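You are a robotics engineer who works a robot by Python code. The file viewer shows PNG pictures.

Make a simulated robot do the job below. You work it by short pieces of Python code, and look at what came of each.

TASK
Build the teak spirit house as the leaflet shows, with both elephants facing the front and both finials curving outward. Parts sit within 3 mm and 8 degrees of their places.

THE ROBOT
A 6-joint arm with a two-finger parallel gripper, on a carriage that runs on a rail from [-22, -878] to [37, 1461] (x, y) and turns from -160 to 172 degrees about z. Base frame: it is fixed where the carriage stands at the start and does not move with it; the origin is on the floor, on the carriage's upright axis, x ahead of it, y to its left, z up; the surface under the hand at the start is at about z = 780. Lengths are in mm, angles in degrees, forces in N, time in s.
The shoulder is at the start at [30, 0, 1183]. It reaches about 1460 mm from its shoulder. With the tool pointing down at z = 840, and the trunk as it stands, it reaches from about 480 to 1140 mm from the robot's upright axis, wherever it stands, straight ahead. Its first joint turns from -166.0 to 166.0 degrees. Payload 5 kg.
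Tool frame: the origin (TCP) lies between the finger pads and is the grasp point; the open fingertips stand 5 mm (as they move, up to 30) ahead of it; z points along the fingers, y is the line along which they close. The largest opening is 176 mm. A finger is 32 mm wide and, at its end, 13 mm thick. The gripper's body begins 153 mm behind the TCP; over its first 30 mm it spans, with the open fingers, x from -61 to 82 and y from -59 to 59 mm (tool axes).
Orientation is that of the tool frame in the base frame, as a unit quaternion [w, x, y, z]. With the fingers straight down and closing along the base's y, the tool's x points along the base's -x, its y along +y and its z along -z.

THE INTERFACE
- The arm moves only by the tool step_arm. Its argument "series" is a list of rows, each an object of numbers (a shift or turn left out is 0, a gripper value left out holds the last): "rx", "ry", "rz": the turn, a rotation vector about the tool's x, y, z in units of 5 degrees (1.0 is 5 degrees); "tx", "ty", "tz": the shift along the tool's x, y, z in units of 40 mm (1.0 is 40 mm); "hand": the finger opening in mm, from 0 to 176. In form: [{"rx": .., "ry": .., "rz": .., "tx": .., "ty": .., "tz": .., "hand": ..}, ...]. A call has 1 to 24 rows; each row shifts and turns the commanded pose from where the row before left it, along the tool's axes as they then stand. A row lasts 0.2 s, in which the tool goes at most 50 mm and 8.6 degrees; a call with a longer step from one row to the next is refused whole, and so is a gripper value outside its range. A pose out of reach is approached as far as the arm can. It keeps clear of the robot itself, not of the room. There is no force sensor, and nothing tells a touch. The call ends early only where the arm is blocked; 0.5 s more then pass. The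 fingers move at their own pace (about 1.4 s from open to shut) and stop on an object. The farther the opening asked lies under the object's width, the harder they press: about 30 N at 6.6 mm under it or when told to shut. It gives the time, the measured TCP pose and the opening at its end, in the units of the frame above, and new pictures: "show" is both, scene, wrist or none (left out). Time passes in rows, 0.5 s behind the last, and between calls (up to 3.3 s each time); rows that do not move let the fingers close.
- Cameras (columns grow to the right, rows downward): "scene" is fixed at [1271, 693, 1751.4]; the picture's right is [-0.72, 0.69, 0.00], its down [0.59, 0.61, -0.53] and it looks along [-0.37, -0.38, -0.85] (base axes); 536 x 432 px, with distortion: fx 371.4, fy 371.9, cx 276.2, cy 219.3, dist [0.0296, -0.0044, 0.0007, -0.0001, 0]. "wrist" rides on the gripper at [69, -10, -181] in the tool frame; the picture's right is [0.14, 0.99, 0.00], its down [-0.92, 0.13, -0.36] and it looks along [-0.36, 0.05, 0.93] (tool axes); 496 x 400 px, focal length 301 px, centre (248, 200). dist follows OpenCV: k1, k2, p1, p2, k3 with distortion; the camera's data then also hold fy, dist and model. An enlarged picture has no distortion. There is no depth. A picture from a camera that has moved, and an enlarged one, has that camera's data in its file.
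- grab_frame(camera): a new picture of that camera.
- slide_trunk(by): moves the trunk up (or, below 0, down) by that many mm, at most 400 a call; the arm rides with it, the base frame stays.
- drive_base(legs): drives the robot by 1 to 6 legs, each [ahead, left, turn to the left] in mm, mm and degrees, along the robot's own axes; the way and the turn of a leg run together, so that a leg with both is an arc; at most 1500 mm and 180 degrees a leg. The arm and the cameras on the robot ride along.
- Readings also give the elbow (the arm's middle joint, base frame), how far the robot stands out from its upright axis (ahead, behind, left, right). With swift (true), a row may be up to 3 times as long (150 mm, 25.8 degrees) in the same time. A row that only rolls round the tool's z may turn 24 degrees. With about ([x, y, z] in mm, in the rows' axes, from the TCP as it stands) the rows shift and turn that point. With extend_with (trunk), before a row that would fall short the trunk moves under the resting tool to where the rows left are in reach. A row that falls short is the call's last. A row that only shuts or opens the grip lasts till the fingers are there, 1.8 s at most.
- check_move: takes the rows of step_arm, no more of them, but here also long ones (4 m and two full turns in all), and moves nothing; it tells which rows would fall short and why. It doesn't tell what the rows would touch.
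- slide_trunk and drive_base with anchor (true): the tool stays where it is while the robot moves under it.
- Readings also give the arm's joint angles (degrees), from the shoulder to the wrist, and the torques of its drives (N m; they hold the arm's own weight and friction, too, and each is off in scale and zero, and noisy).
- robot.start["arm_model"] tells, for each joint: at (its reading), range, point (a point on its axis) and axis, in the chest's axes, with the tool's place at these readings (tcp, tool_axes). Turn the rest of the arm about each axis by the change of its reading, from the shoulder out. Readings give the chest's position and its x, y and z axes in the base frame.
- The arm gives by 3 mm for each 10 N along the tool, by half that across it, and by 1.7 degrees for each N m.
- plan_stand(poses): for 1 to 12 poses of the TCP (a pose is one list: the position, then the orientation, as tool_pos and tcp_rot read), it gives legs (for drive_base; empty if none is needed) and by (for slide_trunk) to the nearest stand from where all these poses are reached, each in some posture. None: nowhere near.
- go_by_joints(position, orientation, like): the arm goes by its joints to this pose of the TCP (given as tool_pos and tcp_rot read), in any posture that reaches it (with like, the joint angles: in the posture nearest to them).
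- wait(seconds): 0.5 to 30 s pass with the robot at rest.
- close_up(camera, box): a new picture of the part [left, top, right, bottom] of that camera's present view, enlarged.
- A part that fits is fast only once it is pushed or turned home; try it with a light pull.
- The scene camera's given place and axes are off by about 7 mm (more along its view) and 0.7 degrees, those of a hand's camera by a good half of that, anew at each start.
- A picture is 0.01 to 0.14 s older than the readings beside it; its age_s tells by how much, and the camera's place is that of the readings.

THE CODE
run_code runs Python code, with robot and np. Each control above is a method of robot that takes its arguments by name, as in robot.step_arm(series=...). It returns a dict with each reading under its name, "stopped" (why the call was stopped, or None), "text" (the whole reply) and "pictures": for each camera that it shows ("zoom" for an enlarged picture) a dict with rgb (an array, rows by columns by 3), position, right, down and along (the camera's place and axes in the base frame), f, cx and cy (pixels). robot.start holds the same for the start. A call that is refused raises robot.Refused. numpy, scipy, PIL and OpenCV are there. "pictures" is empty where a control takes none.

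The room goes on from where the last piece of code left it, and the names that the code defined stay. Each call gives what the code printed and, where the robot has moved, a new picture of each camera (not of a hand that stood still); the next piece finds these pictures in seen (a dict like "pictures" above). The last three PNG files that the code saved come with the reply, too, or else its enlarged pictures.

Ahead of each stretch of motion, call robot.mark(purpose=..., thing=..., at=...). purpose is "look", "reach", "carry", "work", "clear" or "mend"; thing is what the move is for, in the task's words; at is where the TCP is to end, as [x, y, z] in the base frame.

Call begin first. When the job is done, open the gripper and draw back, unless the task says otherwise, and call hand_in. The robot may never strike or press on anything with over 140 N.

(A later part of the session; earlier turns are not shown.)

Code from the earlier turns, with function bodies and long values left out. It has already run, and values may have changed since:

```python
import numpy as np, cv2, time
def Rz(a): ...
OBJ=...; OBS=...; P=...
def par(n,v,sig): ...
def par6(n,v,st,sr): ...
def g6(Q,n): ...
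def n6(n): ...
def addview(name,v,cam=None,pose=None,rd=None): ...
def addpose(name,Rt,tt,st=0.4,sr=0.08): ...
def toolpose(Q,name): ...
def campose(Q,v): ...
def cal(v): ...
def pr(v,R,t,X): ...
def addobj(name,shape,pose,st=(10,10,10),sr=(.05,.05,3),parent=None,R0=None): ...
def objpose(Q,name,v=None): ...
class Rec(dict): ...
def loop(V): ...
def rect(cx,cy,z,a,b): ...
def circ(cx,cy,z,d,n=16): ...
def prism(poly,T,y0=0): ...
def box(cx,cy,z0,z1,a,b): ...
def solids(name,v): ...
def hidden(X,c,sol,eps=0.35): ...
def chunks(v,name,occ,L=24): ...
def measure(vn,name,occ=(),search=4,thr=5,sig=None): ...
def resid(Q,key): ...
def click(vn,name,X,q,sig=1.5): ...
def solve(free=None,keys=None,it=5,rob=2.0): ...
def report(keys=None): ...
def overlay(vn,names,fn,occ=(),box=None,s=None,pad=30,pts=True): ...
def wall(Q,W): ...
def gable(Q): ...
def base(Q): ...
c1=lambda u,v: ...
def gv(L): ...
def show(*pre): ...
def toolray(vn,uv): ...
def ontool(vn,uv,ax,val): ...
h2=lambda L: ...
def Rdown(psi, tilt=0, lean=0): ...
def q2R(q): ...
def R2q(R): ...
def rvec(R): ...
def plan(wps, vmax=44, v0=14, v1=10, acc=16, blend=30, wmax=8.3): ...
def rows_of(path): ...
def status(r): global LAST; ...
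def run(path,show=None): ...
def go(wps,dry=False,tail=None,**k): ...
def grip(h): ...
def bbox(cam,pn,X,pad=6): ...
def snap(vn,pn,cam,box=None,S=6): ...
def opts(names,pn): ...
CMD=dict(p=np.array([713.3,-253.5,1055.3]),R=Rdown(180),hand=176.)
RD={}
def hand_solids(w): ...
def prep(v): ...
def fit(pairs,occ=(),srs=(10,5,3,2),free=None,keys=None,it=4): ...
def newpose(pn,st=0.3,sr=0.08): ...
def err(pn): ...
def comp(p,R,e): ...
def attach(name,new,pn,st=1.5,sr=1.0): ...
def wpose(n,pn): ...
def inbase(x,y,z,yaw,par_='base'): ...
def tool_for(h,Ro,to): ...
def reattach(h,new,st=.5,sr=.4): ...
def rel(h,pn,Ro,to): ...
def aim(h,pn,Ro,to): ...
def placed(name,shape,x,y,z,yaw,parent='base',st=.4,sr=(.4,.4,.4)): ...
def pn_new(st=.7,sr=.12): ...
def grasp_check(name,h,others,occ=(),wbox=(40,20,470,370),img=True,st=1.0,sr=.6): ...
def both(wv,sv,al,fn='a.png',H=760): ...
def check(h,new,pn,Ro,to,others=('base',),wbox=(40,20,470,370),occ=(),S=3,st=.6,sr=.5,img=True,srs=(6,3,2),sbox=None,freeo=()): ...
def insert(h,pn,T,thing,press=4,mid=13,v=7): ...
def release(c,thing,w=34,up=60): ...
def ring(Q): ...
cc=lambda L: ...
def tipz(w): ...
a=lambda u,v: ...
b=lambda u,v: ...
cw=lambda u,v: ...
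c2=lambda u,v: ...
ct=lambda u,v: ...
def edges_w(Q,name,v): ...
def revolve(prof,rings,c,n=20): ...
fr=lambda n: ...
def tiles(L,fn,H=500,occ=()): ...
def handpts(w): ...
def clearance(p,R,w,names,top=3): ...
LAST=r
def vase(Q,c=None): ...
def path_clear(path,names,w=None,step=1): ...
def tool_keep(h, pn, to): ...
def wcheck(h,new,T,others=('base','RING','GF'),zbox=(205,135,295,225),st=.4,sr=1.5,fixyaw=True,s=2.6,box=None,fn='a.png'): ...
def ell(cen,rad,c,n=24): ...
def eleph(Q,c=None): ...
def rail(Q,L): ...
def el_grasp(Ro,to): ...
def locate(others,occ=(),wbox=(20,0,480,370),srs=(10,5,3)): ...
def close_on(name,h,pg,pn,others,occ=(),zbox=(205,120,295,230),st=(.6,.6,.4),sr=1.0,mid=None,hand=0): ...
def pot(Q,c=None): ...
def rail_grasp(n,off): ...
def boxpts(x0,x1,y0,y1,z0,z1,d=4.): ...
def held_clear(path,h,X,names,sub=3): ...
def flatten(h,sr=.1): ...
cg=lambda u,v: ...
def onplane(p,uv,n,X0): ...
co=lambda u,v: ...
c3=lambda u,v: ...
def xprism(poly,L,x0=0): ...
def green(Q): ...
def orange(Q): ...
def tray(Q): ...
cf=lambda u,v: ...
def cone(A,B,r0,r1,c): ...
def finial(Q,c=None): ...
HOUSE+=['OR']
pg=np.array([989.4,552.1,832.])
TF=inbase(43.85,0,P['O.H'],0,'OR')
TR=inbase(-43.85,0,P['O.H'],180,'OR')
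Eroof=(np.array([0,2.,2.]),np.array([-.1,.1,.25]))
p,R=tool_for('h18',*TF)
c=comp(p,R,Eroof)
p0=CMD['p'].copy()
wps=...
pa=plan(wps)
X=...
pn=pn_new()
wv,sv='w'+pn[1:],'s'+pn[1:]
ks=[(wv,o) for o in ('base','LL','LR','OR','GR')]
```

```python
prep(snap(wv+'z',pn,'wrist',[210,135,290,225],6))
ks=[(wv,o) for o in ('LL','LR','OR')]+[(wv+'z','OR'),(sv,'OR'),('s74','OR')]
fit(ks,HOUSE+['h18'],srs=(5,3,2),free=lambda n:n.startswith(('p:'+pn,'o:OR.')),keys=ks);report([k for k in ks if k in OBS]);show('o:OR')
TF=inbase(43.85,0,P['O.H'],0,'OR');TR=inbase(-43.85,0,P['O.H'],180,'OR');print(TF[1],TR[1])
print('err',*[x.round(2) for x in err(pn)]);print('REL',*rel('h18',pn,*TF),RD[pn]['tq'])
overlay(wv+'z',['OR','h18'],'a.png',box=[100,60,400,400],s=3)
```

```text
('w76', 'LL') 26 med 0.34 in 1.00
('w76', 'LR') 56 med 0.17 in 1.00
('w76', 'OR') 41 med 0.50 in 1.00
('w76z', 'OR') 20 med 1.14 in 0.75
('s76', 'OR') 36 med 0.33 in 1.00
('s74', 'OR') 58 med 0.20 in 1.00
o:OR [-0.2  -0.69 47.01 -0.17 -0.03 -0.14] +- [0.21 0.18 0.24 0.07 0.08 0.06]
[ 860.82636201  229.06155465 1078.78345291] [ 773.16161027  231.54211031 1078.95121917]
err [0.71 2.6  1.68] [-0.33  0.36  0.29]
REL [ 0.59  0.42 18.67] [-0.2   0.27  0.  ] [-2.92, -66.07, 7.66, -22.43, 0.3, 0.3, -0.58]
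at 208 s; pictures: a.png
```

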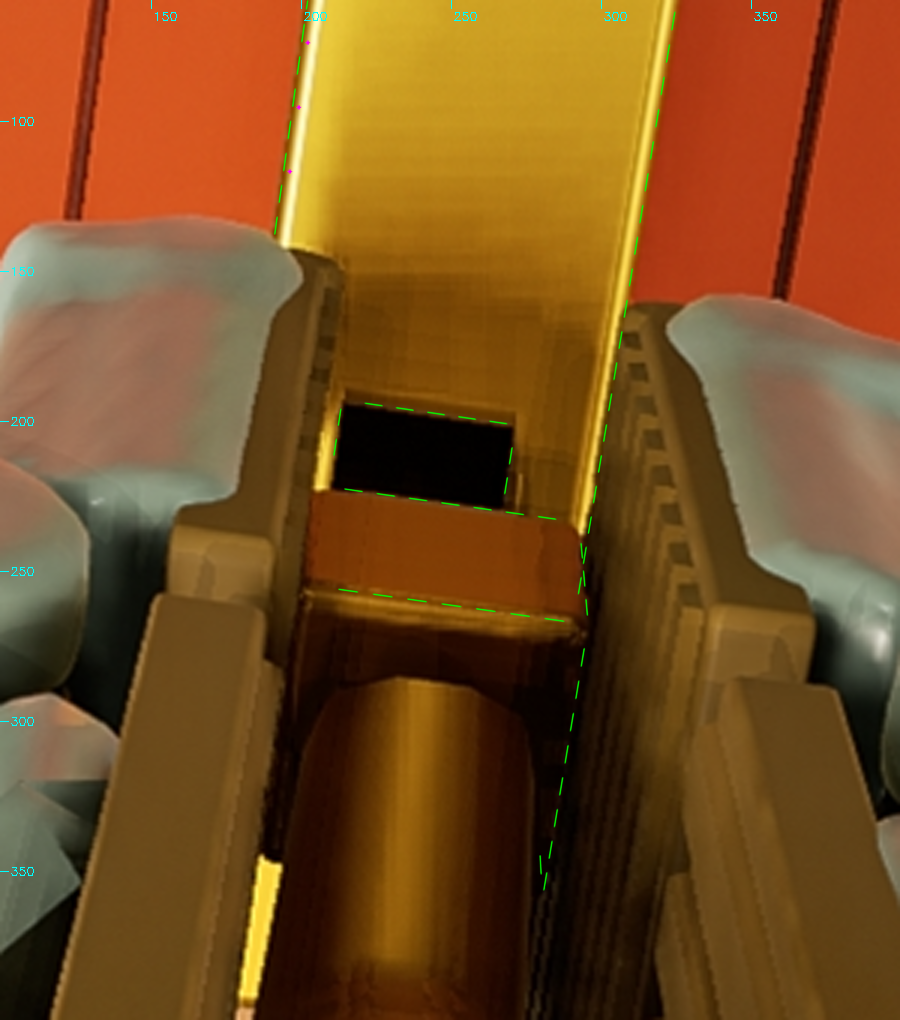

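```python
c=insert('h18',pn,TF,'finial',press=2.5,mid=13,v=6)
pn=pn_new();wv,sv='w'+pn[1:],'s'+pn[1:]
prep(snap(wv,pn,'wrist',[20,10,480,370],3));prep(snap(wv+'z',pn,'wrist',[210,135,290,225],6))
ks=[(wv,o) for o in ('LL','LR','OR')]
fit(ks,HOUSE+['h18'],srs=(10,5,3),free=lambda n:n.startswith('p:'+pn),keys=ks);report([k for k in ks if k in OBS])
print('err',*[x.round(2) for x in err(pn)]);print('REL',*rel('h18',pn,*TF),RD[pn]['tq'])
overlay(wv+'z',['OR','h18'],'a.png',box=[100,60,400,400],s=3)
prep(snap(sv,pn,'scene',bbox('scene',pn,opts(['h18'],pn),22)))
overlay(sv,['OR','h18'],'b.png')
```

```text
t=208.8 pos [ 860.1  227.2 1110.6] meas-cmd [0.84 0.5  3.28] rot [-0.    0.25  0.42] w 11.9 stop None chest 1183.2
p77 camtool-cmd [0.3  0.6  4.02] [-0.03  0.02  0.23] cam-read(tool) [ 0.53  0.09 -0.73] [ 0.02 -0.23  0.19]
('w77', 'LL') 27 med 0.38 in 1.00
('w77', 'LR') 57 med 0.15 in 0.98
('w77', 'OR') 42 med 0.52 in 1.00
err [0.88 2.05 3.2 ] [-0.17  0.33  0.32]
REL [ 0.2  -0.45 -0.98] [ 0.16 -0.03  0.03] [-3.11, -63.62, 7.15, -20.37, -0.05, 0.7, -0.57]
at 209 s; pictures: scene, wrist, a.png, b.png
```

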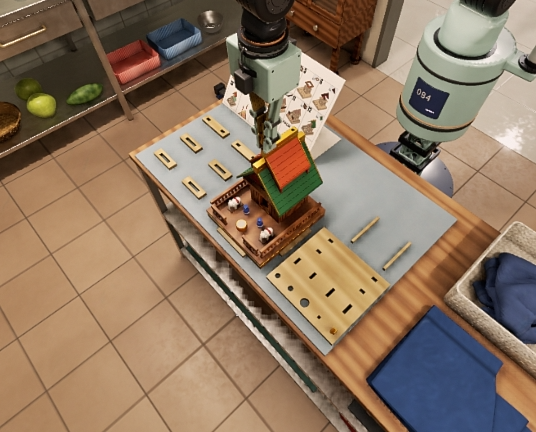

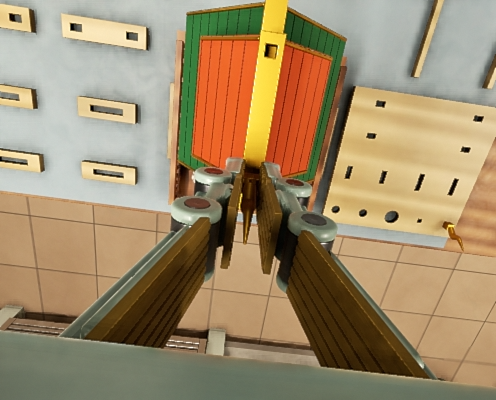

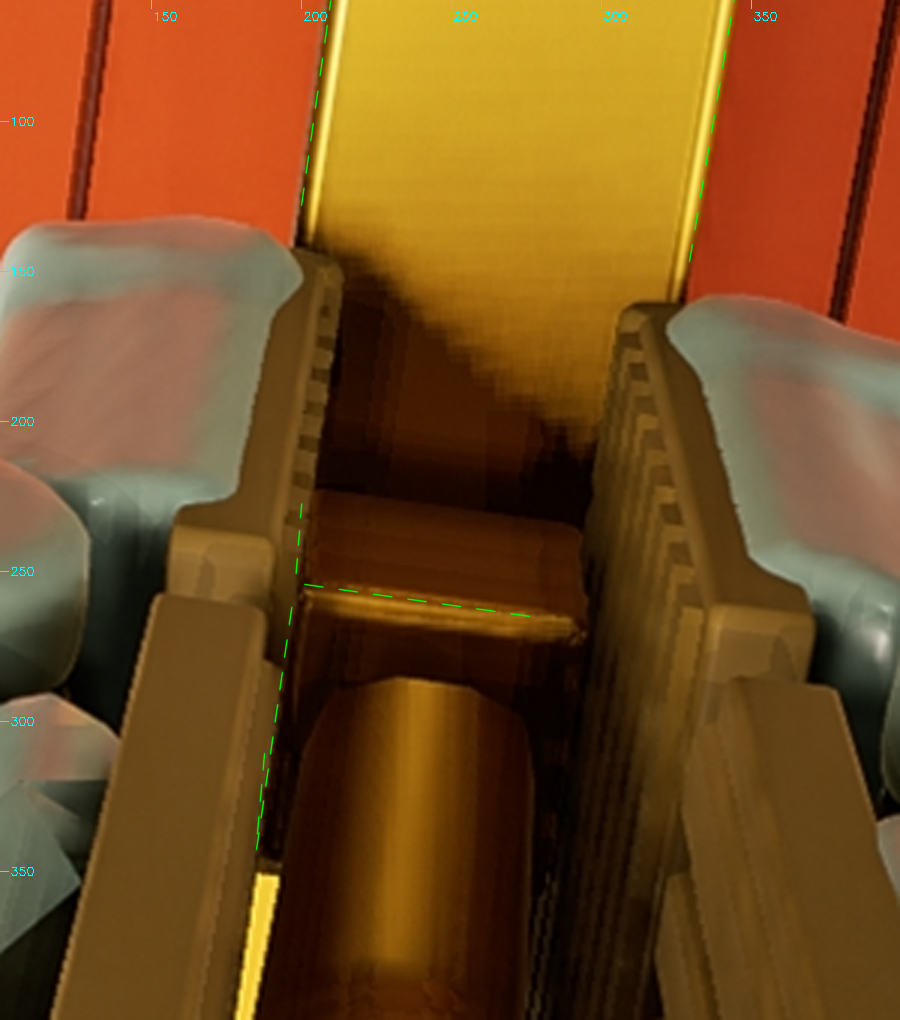

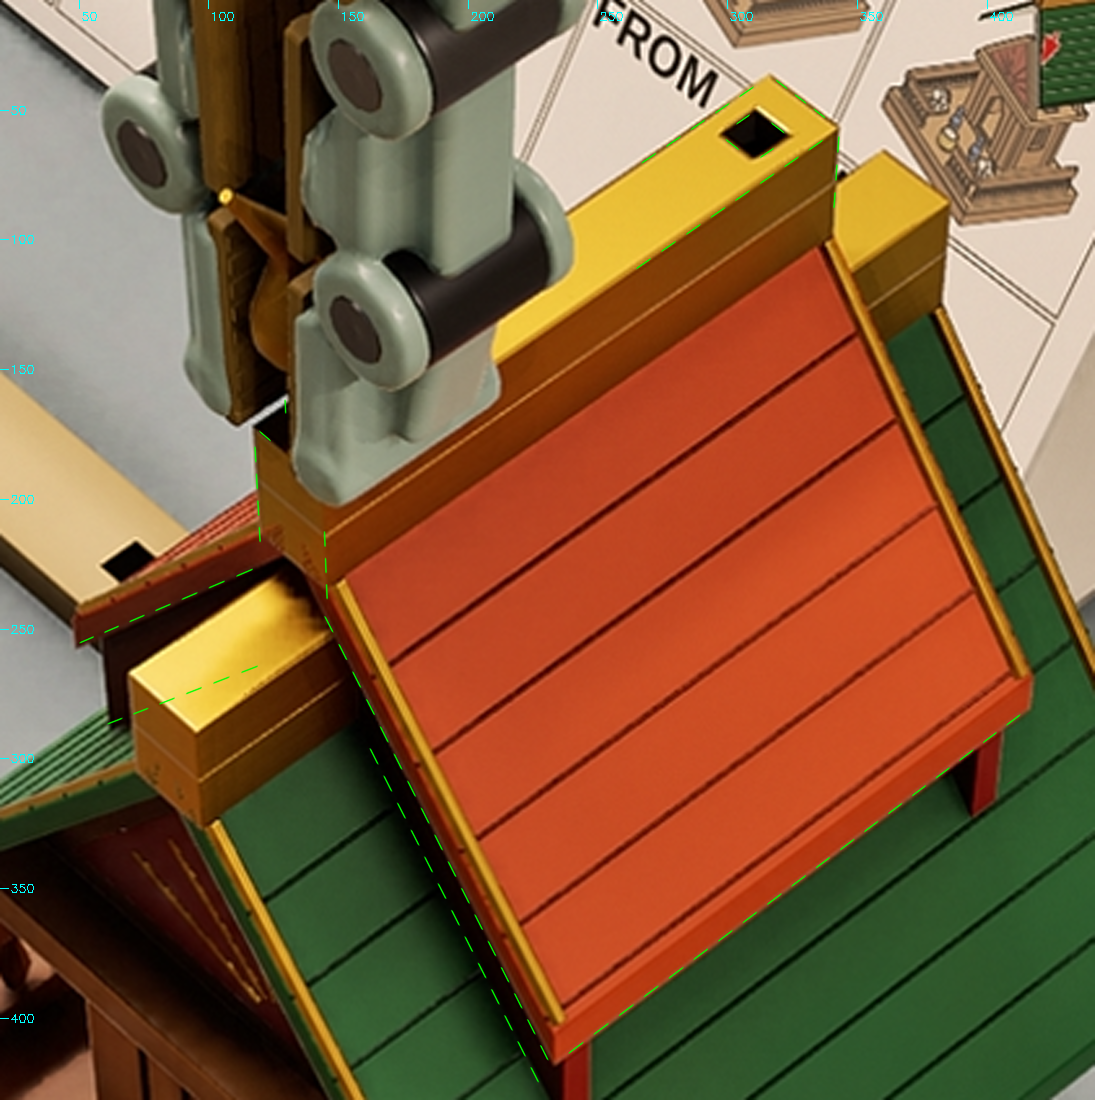

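```python
placed('FF','fin',43.85,0,P['O.H'],0,parent='OR');HOUSE.append('FF')
p0=CMD['p'].copy()
robot.mark(purpose='clear',thing='finial',at=list(p0+[0,0,78]))
R0=CMD['R'].copy()
pa=[(p0+[0,0,1.5],R0,26)]
sv_=dict(CMD);CMD.update(p=pa[0][0],hand=26)
pa+=plan([dict(p=p0+[0,0,78],v=26)],v1=40);CMD.update(sv_)
print([np.round(x[0],1) for x in pa]);print(path_clear(pa,['FF']))
run(pa)
pg=np.array([990.6,601.7,832.5]);print(objpose(P,'f2')[1],wpose('f2',pn) if 0 else '')
g=comp(pg,Rdown(358.9),([-1.8,1.9,1.0],np.array([0,.2,.1])))
wps=[dict(p=np.array([935,440,1125.]),R=Rdown(268.6),hand=28,b=120),dict(p=g['p']+[0,0,72],R=g['R'],b=30),dict(p=g['p']+[0,0,22],v=30)]
pa=plan(wps,wmax=8.5,v0=60,v1=40,acc=24);print(len(pa))
for p_,R_,h_ in pa: print(np.round(p_,1),round(np.degrees(np.arctan2(R_[1,0],R_[0,0]))%360,1),h_)
print(path_clear(pa,HOUSE),path_clear(pa,['f2']))
print(robot.check_move(series=rows_of(pa[:24]))['text'])
```

```text
[array([ 859.3,  226.7, 1108.8]), array([ 859.3,  226.7, 1121.2]), array([ 859.3,  226.7, 1143.6]), array([ 859.3,  226.7, 1166.7]), array([ 859.3,  226.7, 1185.3])]
[((4.1, 'tip+', 'FF'), 1), ((4.3, 'distal+', 'FF'), 0), ((5.7, 'tip+', 'FF'), 2)]
t=210.3 pos [ 859.1  229.2 1186.7] meas-cmd [-0.16  2.5   1.38] rot [-0.    0.25  0.42] w 25.8 stop None chest 1183.2
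[990.57526459 601.72448546 799.86020405] 
24
[ 865.5  244.2 1180.4] 185.5 28
[ 872.4  263.6 1174.9] 193.8 28
[ 879.3  283.1 1169.4] 202.0 28
[ 886.2  302.6 1163.9] 210.3 28
[ 893.1  322.  1158.4] 218.5 28
[ 900.   341.4 1152.8] 226.8 28
[ 906.7  360.3 1146.3] 235.1 28
[ 913.2  378.5 1138.8] 243.3 28
[ 919.4  396.  1130.2] 251.6 28
[ 925.4  412.9 1120.6] 259.8 28
[ 931.2  429.1 1110. ] 268.1 28
[ 937.8  447.5 1096. ] 276.4 28
[ 944.   465.1 1080.5] 284.6 28
[ 950.   481.7 1063.4] 292.9 28
[ 955.6  497.4 1044.8] 301.1 28
[ 961.   512.3 1024.8] 309.4 28
[ 966.2  526.9 1004.6] 317.6 28
[971.5 541.5 984.3] 325.9 28
[976.7 556.2 964. ] 334.2 28
[982.  570.8 943.7] 342.4 28
[987.2 585.4 923.4] 350.7 28
[990.9 595.6 904. ] 358.1 28
[992.4 599.8 876.8] 358.8 28
[992.4 599.8 853.5] 358.8 28
[((8.6, 'tip-', 'FF'), 0), ((9.9, 'tip-', 'FF'), 1), ((22.5, 'tip-', 'FF'), 2)] [((5.4, 'tip-', 'f2'), 23), ((8.3, 'tip-', 'f2'), 22), ((13.8, 'tip-', 'f2'), 21)]
every row is in reach
at 210 s; pictures: scene, wrist
```

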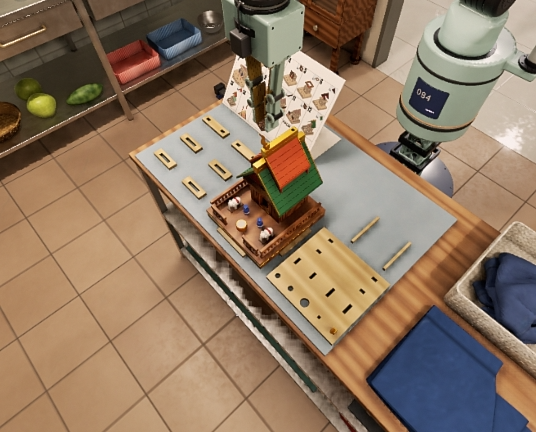

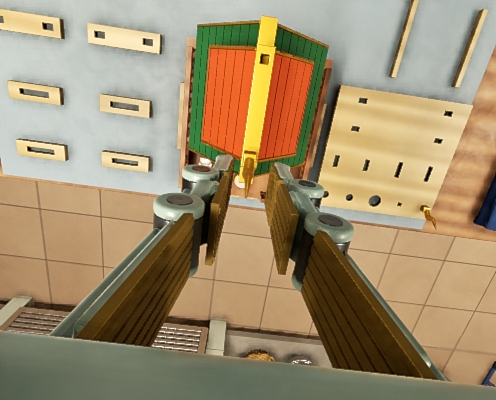

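```python
wps=[dict(p=np.array([930,430,1150.]),R=Rdown(268.6),hand=28,b=120),dict(p=g['p']+[0,0,76],R=g['R'],b=30),dict(p=g['p']+[0,0,24],v=30)]
pa=plan(wps,wmax=8.5,v0=60,v1=40,acc=24);print(len(pa),[np.round(x[0]) for x in pa[-4:]])
print(path_clear(pa,HOUSE),path_clear(pa,['f2']))
t=robot.check_move(series=rows_of(pa[:24]))['text'];print(t)
assert len(pa)<=24 and 'every row' in t and path_clear(pa,HOUSE)[0][0][0]>8
robot.mark(purpose='reach',thing='finial',at=list(pg))
run(pa);print(LAST['joint angles'])
pn=locate(['tray','f2'])
print(toolpose(P,pn)[1]-pg)
overlay('w'+pn[1:],['tray','f2'],'a.png')
```

```text
24 [array([987., 585., 928.]), array([991., 596., 907.]), array([992., 600., 879.]), array([992., 600., 856.])]
[((9.9, 'tip-', 'FF'), 0), ((10.0, 'tip-', 'FF'), 1), ((22.6, 'tip-', 'FF'), 2)] [((5.6, 'tip-', 'f2'), 23), ((8.8, 'tip-', 'f2'), 22), ((16.0, 'tip-', 'f2'), 21)]
every row is in reach
t=215.6 pos [991.1 601.5 856.7] meas-cmd [-1.3  1.7  1.2] rot [ 0.    0.2  -0.06] w 28.2 stop None chest 1183.2
[-17.8, 63.1, 0.0, 64.0, 0.0, 53.0, -160.9]
p78 camtool-cmd [-2.86  0.35  1.42] [ 0.09  0.31 -0.08] cam-read(tool) [-1.53  1.38 -0.22] [ 0.09 -0.12  0.02]
('w78', 'tray') 64 med 0.31 in 0.98
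('w78', 'f2') 7 med 0.74 in 1.00
err [-1.91  1.84  0.5 ] [ 0.01  0.39 -0.13]
[-0.11167521 -0.05512113 23.50309699]
at 216 s; pictures: scene, wrist, a.png
```

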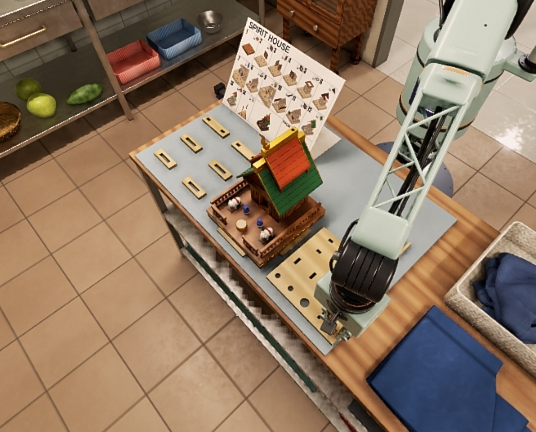

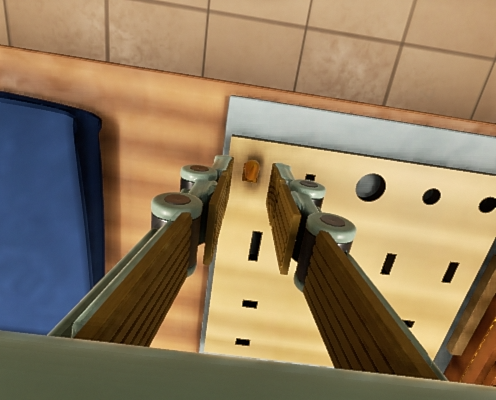

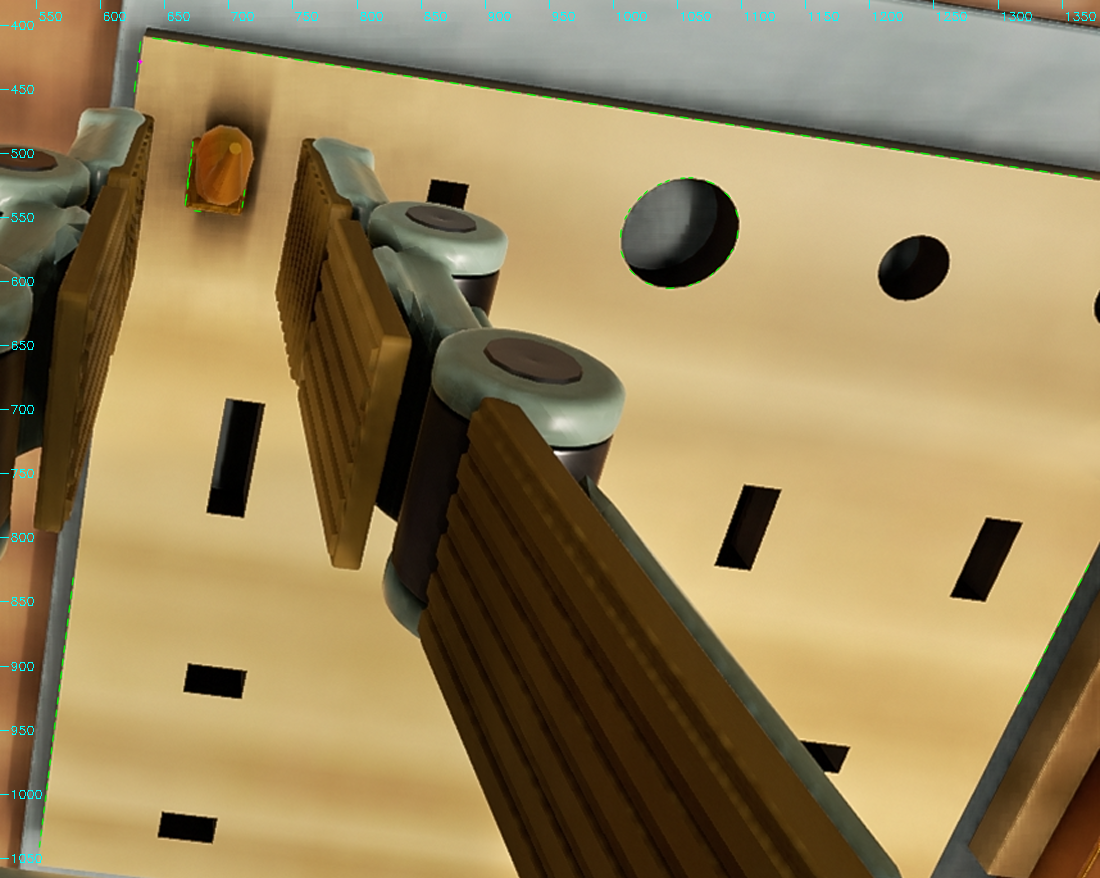

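```python
wv='w'+pn[1:];prep(snap(wv+'y',pn,'wrist',[215,130,290,215],6))
ks=[(wv+'y','f2')];fit(ks,['f2'],srs=(6,4,2),free=lambda n:n in('o:f2.0','o:f2.1'),keys=ks);report(ks);show('o:f2')
overlay(wv+'y',['f2'],'b.png')
t2=objpose(P,'f2')[1];d=np.array([t2[0],t2[1],832.5])-toolpose(P,pn)[1];print(d)
assert np.linalg.norm(d[:2])<1.5
go([dict(p=CMD['p']+d,v=14)],tail=[0])
pn=locate(['tray'],['f2']);wv='w'+pn[1:];prep(snap(wv+'z',pn,'wrist',(210,130,290,230),6))
attach('f2','h19',pn,(.5,.5,.4),.8);show('o:h19');print(wpose('h19',pn))
overlay(wv+'z',['h19'],'a.png',box=[100,60,400,460],s=2.5)
```

```text
('w78y', 'f2') 12 med 0.88 in 0.75
o:f2 [990.9  601.77 799.86  -0.06   0.09  -0.37] +- [0.1  0.04 0.04 0.09 0.09 0.24]
[  0.41017973   0.12646612 -23.50309699]
t=217.1 pos [991.2 603.2 831.8] meas-cmd [-1.61  3.27 -0.2 ] rot [ 0.    0.2  -0.06] w 11.7 stop None chest 1183.2
p79 camtool-cmd [-2.28  2.31  1.75] [ 0.02  0.41 -0.18] cam-read(tool) [-0.65  0.98 -1.95] [ 0.02 -0.21  0.12]
('w79', 'tray') 50 med 0.06 in 1.00
err [-1.24  2.81  0.72] [ 0.02  0.28 -0.09]
o:h19 [-0.61  0.99 32.86  0.    0.    0.  ] +- [0 0 0 0 0 0]
(array([990.9 , 601.77, 799.86]), array([-0.06,  0.09]), np.float64(-0.37))
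at 217 s; pictures: scene, wrist, b.png, a.png
```

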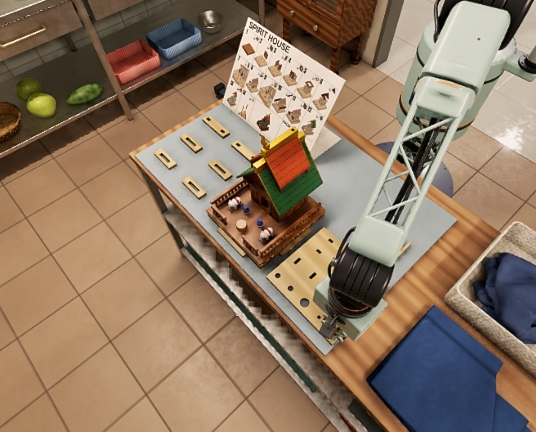

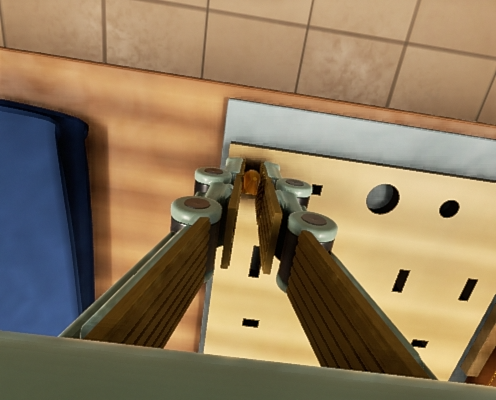

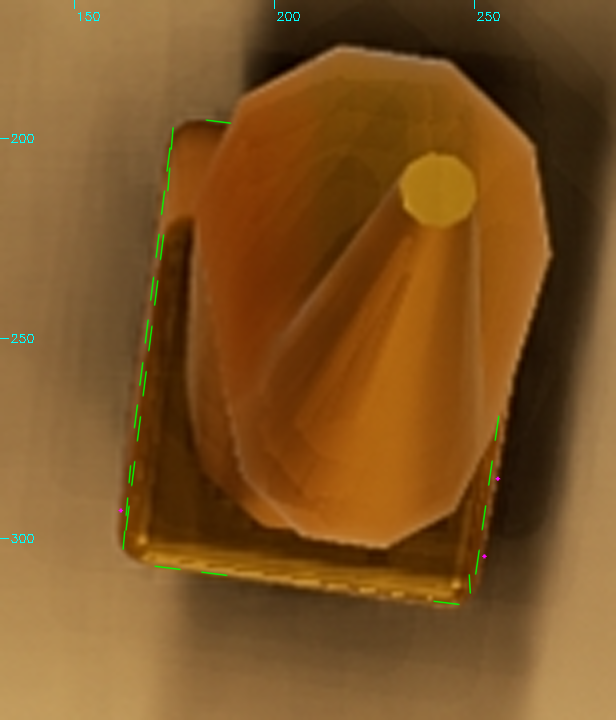

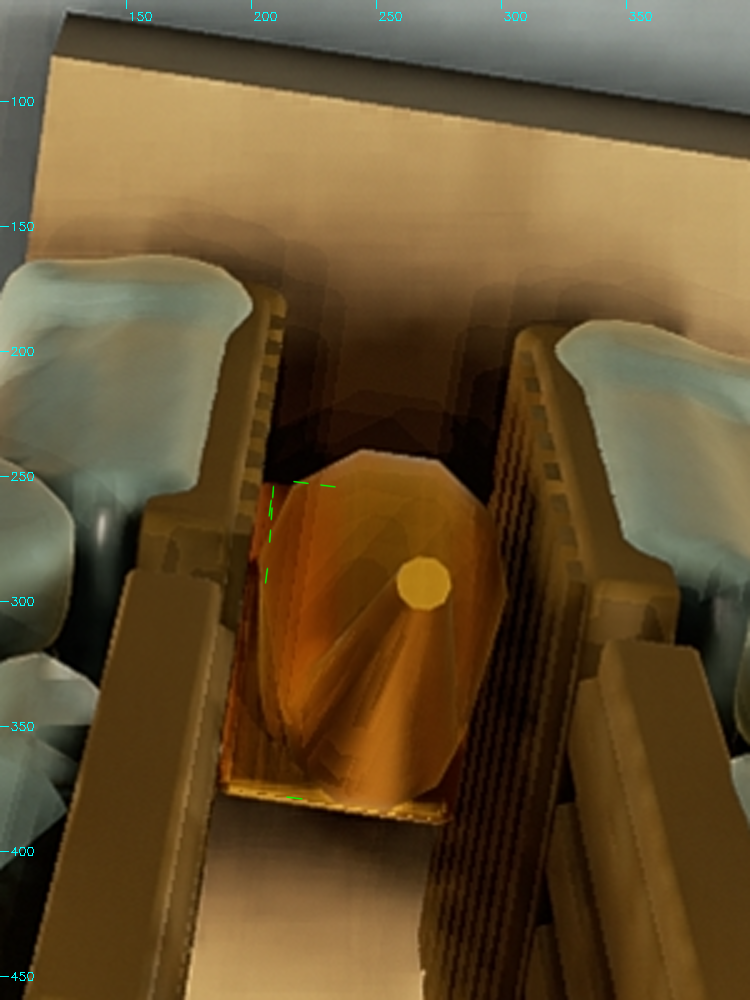

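```python
P['o:h19.0']=-0.7;flatten('h19');show('o:h19');print(OBJ['h19']['R0'].round(3))
Eroof=(np.array([0.3,2.2,1.8]),np.array([-.2,.3,.3]))
p,R=tool_for('h19',*TR);c=comp(p,R,Eroof);print(c,np.degrees(np.arctan2(c['R'][1,0],c['R'][0,0])))
p0=CMD['p'].copy();R0=CMD['R'].copy()
pa1=plan([dict(p=p0+[0,0,36],v=18)],v1=45)
sv_=dict(CMD);CMD.update(p=pa1[-1][0])
wps=[dict(p=np.array([905,470,1100.]),R=Rdown(268.6),b=130),dict(p=c['p']+[2,8,62],R=Rdown(187),b=40),dict(p=c['p']+[0,0,19],R=c['R'],v=22)]
pa2=plan(wps,wmax=8.5,v0=70,v1=20,acc=26);print(len(pa1),len(pa2))
CMD.update(sv_);pa=pa1+pa2
for p_,R_,h_ in pa: print(np.round(p_,1),round(np.degrees(np.arctan2(R_[1,0],R_[0,0]))%360,1),h_)
print(held_clear(pa,'h19',X,HOUSE));print(path_clear(pa,HOUSE,12),path_clear(pa,['FF'],12))
print(robot.check_move(series=rows_of(pa[:24]))['text'])
print(robot.check_move(series=rows_of(pa[3::2]))['text'])
```

```text
o:h19 [-0.7  -0.15 32.86  0.    0.    0.  ] +- [0 0 0 0 0 0]
[[ 1.  0.  0.]
 [-0. -1.  0.]
 [ 0.  0. -1.]]
{'p': array([ 772.23752884,  229.56546528, 1110.00987185]), 'R': array([[-0.99943355,  0.03351413,  0.00306372],
       [ 0.03351991,  0.99943633,  0.00185656],
       [-0.00299977,  0.00195821, -0.99999358]])} 178.07908208248946
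3 23
[992.8 599.9 841.4] 358.8 0
[992.8 599.9 854.7] 358.8 0
[992.8 599.9 868. ] 358.8 0
[984.9 588.2 888.9] 350.7 0
[976.7 576.  910.7] 342.2 0
[968.4 563.8 932.4] 333.8 0
[960.2 551.7 954.2] 325.3 0
[952.  539.5 975.9] 316.8 0
[943.7 527.3 997.6] 308.4 0
[ 935.2  514.3 1018.3] 299.9 0
[ 926.2  500.4 1037.4] 291.5 0
[ 916.8  485.5 1055. ] 283.0 0
[ 907.   469.5 1071.1] 274.5 0
[ 896.4  452.1 1086.1] 266.1 0
[ 884.8  432.5 1100.3] 257.6 0
[ 872.6  411.6 1112.7] 249.2 0
[ 859.9  389.6 1123.2] 240.7 0
[ 846.7  366.4 1132. ] 232.2 0
[ 833.2  342.3 1139.6] 223.8 0
[ 819.6  318.2 1147. ] 215.3 0
[ 806.1  294.1 1154.5] 206.9 0
[ 792.5  270.  1161.9] 198.4 0
[ 780.3  248.2 1167.5] 190.5 0
[ 774.9  237.8 1161.7] 185.5 0
[ 772.9  232.4 1144.3] 181.2 0
[ 772.2  229.6 1129. ] 178.1 0
[('OR', (6.2, 25)), ('GR', (29.3, 25)), ('FF', (46.9, 21)), ('GB', (69.3, 25))]
[((15.1, 'tip-', 'OR'), 25), ((20.1, 'tip+', 'OR'), 24), ((26.2, 'tip+', 'OR'), 23)] [((41.9, 'tip-', 'FF'), 20), ((42.3, 'tip-', 'FF'), 21), ((48.6, 'tip-', 'FF'), 24)]
every row is in reach
every row is in reach
at 217 s; pictures: scene, wrist
```

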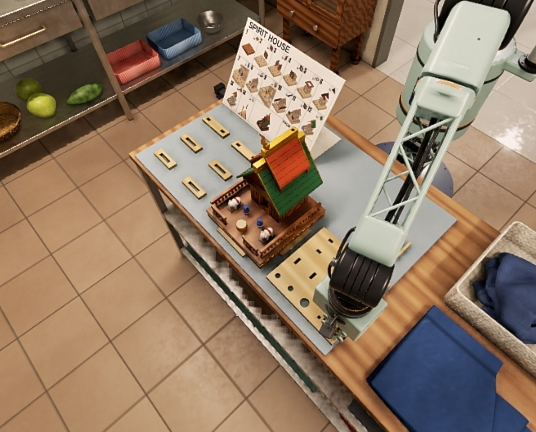

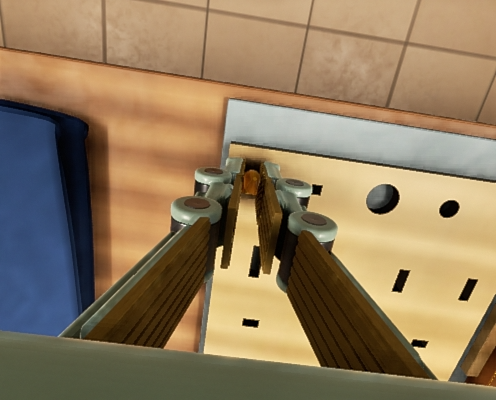

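```python
try: print(path_clear(pa,['leaf'],12))
except Exception as e: print('leaf',e)
robot.mark(purpose='carry',thing='finial',at=list(c['p']+[0,0,19]))
run(pa1);run(pa2)
pn=pn_new();wv,sv='w'+pn[1:],'s'+pn[1:]
prep(snap(wv,pn,'wrist',[20,10,480,370],3))
ks=[(wv,o) for o in ('base','LL','LR','OR','GR','tray','leaf')]
fit(ks[:-1],HOUSE+['h19'],srs=(10,5,3),free=lambda n:n.startswith('p:'+pn),keys=ks[:-1]);report([k for k in ks if k in OBS])
print('err',*[x.round(2) for x in err(pn)]);print('REL',*rel('h19',pn,*TR),RD[pn]['tq'])
overlay(wv,['OR','GR','h19','base','tray','FF'],'a.png')
prep(snap(sv,pn,'scene',bbox('scene',pn,opts(['h19','FF'],pn),22)))
overlay(sv,['OR','h19','FF'],'b.png')
prep(snap(wv+'z',pn,'wrist',[210,130,290,230],6))
overlay(wv+'z',['OR','h19'],'c.png',box=[100,60,400,460],s=2.5)
```

```text
[((244.2, 'tip-', 'leaf'), 25), ((251.9, 'tip+', 'leaf'), 24), ((260.9, 'tip+', 'leaf'), 23)]
t=218.2 pos [990.6 602.1 868. ] meas-cmd [-2.21  2.17  0.  ] rot [ 0.11  0.2  -0.06] w 11.7 stop None chest 1183.2
t=223.2 pos [ 769.7  231.4 1132.3] meas-cmd [-2.54  1.83  3.29] rot [-0.34  0.18  0.09] w 11.7 stop None chest 1183.2
p80 camtool-cmd [-2.36  1.28  3.01] [-0.41  0.05  0.12] cam-read(tool) [-0.2  -0.55  0.28] [ 0.07 -0.13 -0.03]
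('w80', 'base') 19 med 0.22 in 0.74
('w80', 'LL') 12 med 0.54 in 1.00
('w80', 'LR') 29 med 0.28 in 1.00
('w80', 'OR') 33 med 1.34 in 0.52
('w80', 'GR') 29 med 0.43 in 1.00
('w80', 'tray') 45 med 0.33 in 0.62
err [-2.19  2.04  3.05] [-0.45  0.25  0.16]
REL [-2.46 -0.36 20.25] [-0.24 -0.06 -0.13] [-3.55, -55.89, 7.46, -21.83, 0.02, 0.35, -0.62]
at 223 s; pictures: scene, wrist, a.png, b.png, c.png
```

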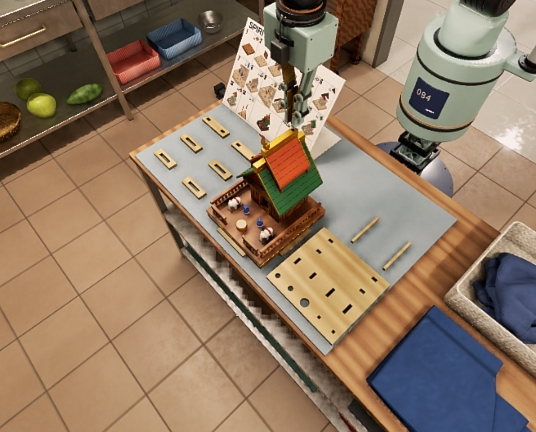

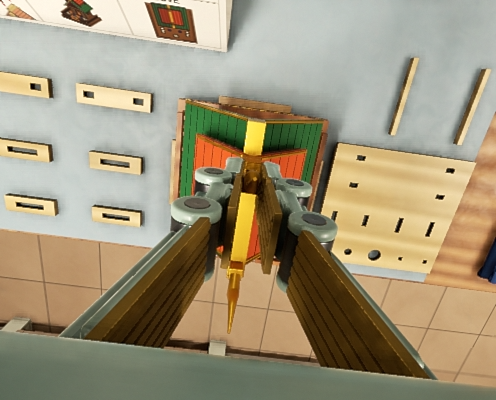

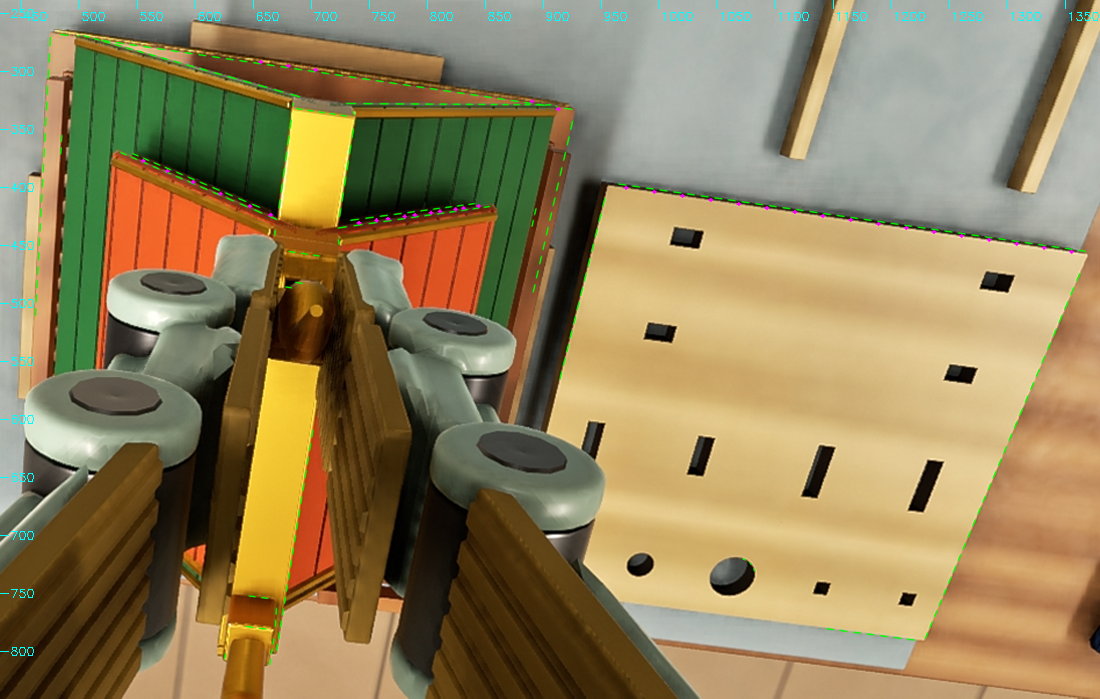

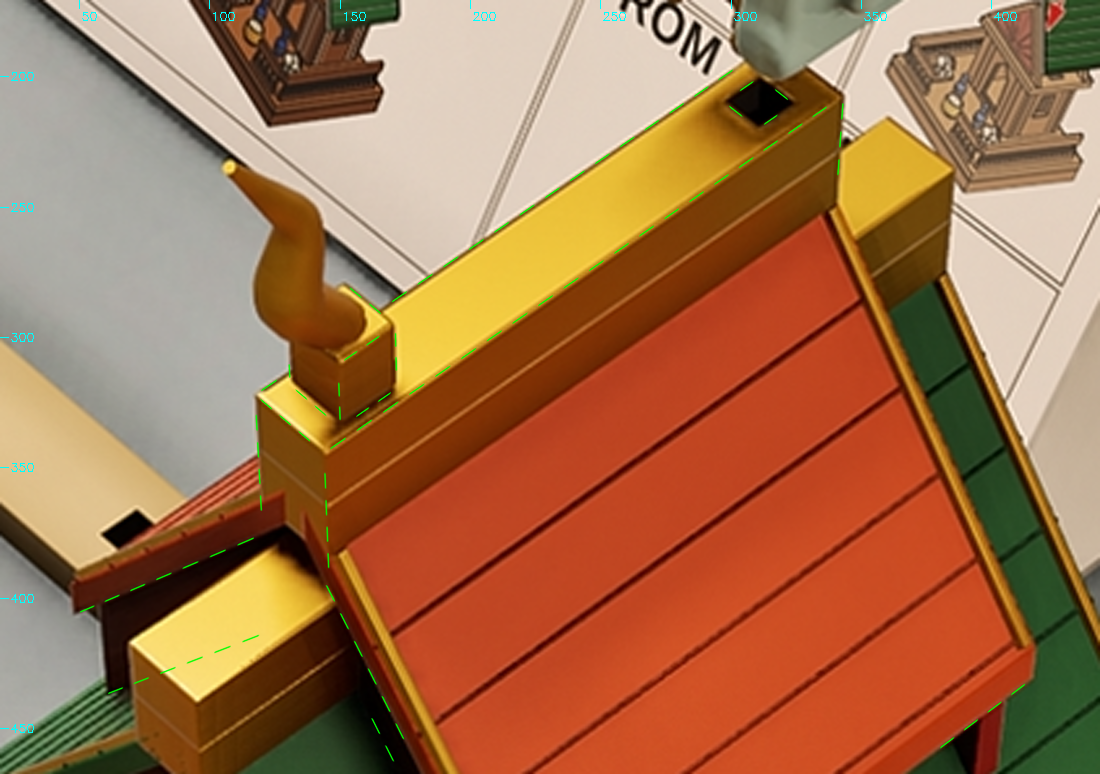

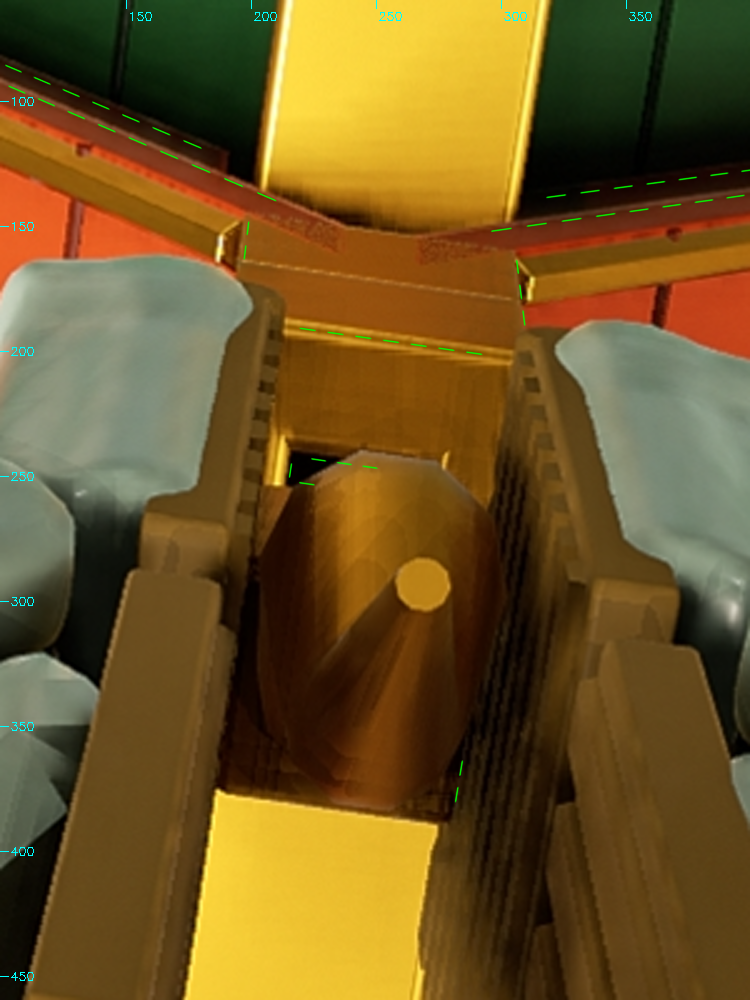

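```python
TR=inbase(-44.05,-0.1,P['O.H'],180,'OR')
c=aim('h19',pn,*TR);robot.mark(purpose='carry',thing='finial',at=list(c['p']+[0,0,13.5]))
go([dict(p=c['p']+[0,0,13.5],R=c['R'],v=8)])
pn=pn_new();wv,sv='w'+pn[1:],'s'+pn[1:]
prep(snap(wv,pn,'wrist',[20,10,480,370],3))
ks=[(wv,o) for o in ('base','LL','LR','GR','tray','FF')]
fit(ks,HOUSE+['h19'],srs=(8,4,3),free=lambda n:n.startswith('p:'+pn),keys=ks);report([k for k in ks if k in OBS])
print('err',*[x.round(2) for x in err(pn)]);print('REL',*rel('h19',pn,*TR),RD[pn]['tq'])
prep(snap(wv+'z',pn,'wrist',[210,130,290,230],6))
overlay(wv+'z',['OR','h19'],'c.png',box=[130,100,370,420],s=3.2)
```

```text
t=223.9 pos [ 772.5  231.  1125.7] meas-cmd [-2.02  1.37  3.44] rot [-0.35  0.24 -0.05] w 11.7 stop None chest 1183.2
p81 camtool-cmd [-1.46  0.83  1.77] [-0.32  0.1  -0.06] cam-read(tool) [-0.58 -0.53  1.66] [-0.03 -0.14  0.02]
('w81', 'base') 17 med 0.39 in 0.76
('w81', 'LL') 13 med 0.57 in 0.92
('w81', 'LR') 29 med 0.39 in 1.00
('w81', 'GR') 29 med 0.40 in 0.76
('w81', 'tray') 49 med 0.25 in 0.71
('w81', 'FF') 4 med 0.91 in 0.75
err [-1.62  2.34  3.27] [-0.43  0.18  0.07]
REL [ 0.59  0.31 13.73] [ 0.01 -0.07 -0.1 ] [-4.45, -57.09, 7.27, -21.15, 0.04, 0.59, -0.43]
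at 224 s; pictures: scene, wrist, c.png
```

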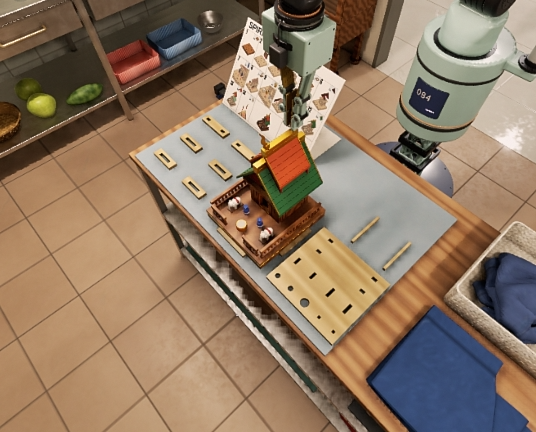

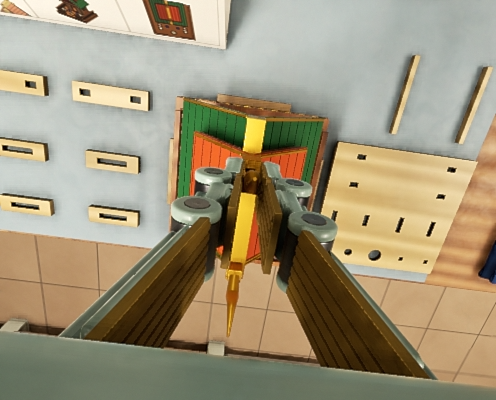

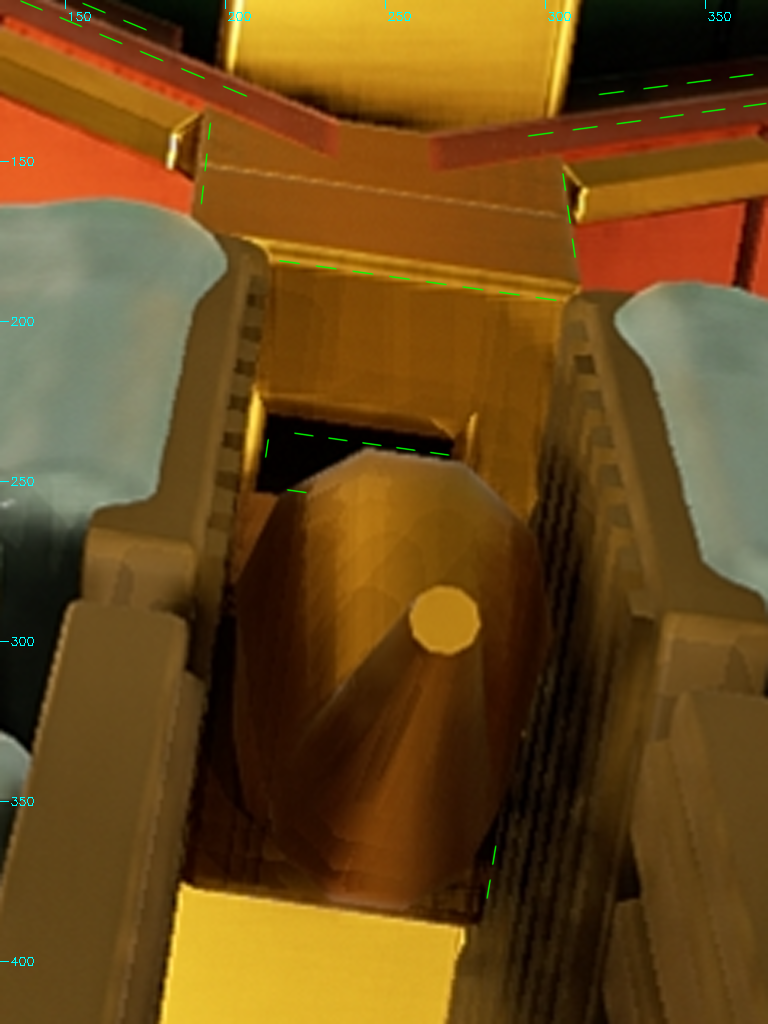

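```python
T2=inbase(-44.35,-0.1,P['O.H'],180,'OR')
c=tool_keep('h19',pn,T2[1]);robot.mark(purpose='work',thing='finial',at=list(c['p']))
go([dict(p=c['p']+[0,0,11],v=5,b=1),dict(p=c['p']+[0,0,-2.8],v=6)],v1=6)
pn=pn_new();wv,sv='w'+pn[1:],'s'+pn[1:]
prep(snap(wv,pn,'wrist',[20,10,480,370],3))
ks=[(wv,o) for o in ('base','LL','LR','GR','tray','FF')]
fit(ks,HOUSE+['h19'],srs=(8,4,3),free=lambda n:n.startswith('p:'+pn),keys=ks);report([k for k in ks if k in OBS])
print('err',*[x.round(2) for x in err(pn)]);print('REL',*rel('h19',pn,*TR),RD[pn]['tq'])
prep(snap(wv+'z',pn,'wrist',[210,130,290,230],6))
overlay(wv+'z',['OR','h19'],'c.png',box=[130,100,370,420],s=3.2)
prep(snap(sv,pn,'scene',bbox('scene',pn,opts(['h19','FF'],pn),22)))
overlay(sv,['OR','h19','FF'],'b.png')
```

```text
t=224.7 pos [ 773.   231.1 1111.7] meas-cmd [-0.61  1.76  5.96] rot [-0.24 -0.22 -0.05] w 11.7 stop None chest 1183.3
p82 camtool-cmd [-1.18  0.4   4.69] [-0.27 -0.21 -0.04] cam-read(tool) [ 0.53 -1.38  1.27] [ 0.03  0.01 -0.01]
('w82', 'base') 20 med 0.73 in 1.00
('w82', 'LL') 11 med 0.44 in 1.00
('w82', 'LR') 29 med 0.33 in 0.90
('w82', 'GR') 31 med 0.66 in 0.97
('w82', 'tray') 47 med 0.29 in 0.83
('w82', 'FF') 7 med 0.69 in 1.00
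err [-1.14  1.7   5.66] [-0.26 -0.12  0.1 ]
REL [ 0.36 -0.52 -0.41] [ 0.19 -0.36 -0.07] [-4.76, -52.09, 7.07, -18.55, 0.22, -0.11, -0.56]
at 225 s; pictures: scene, wrist, c.png, b.png
```

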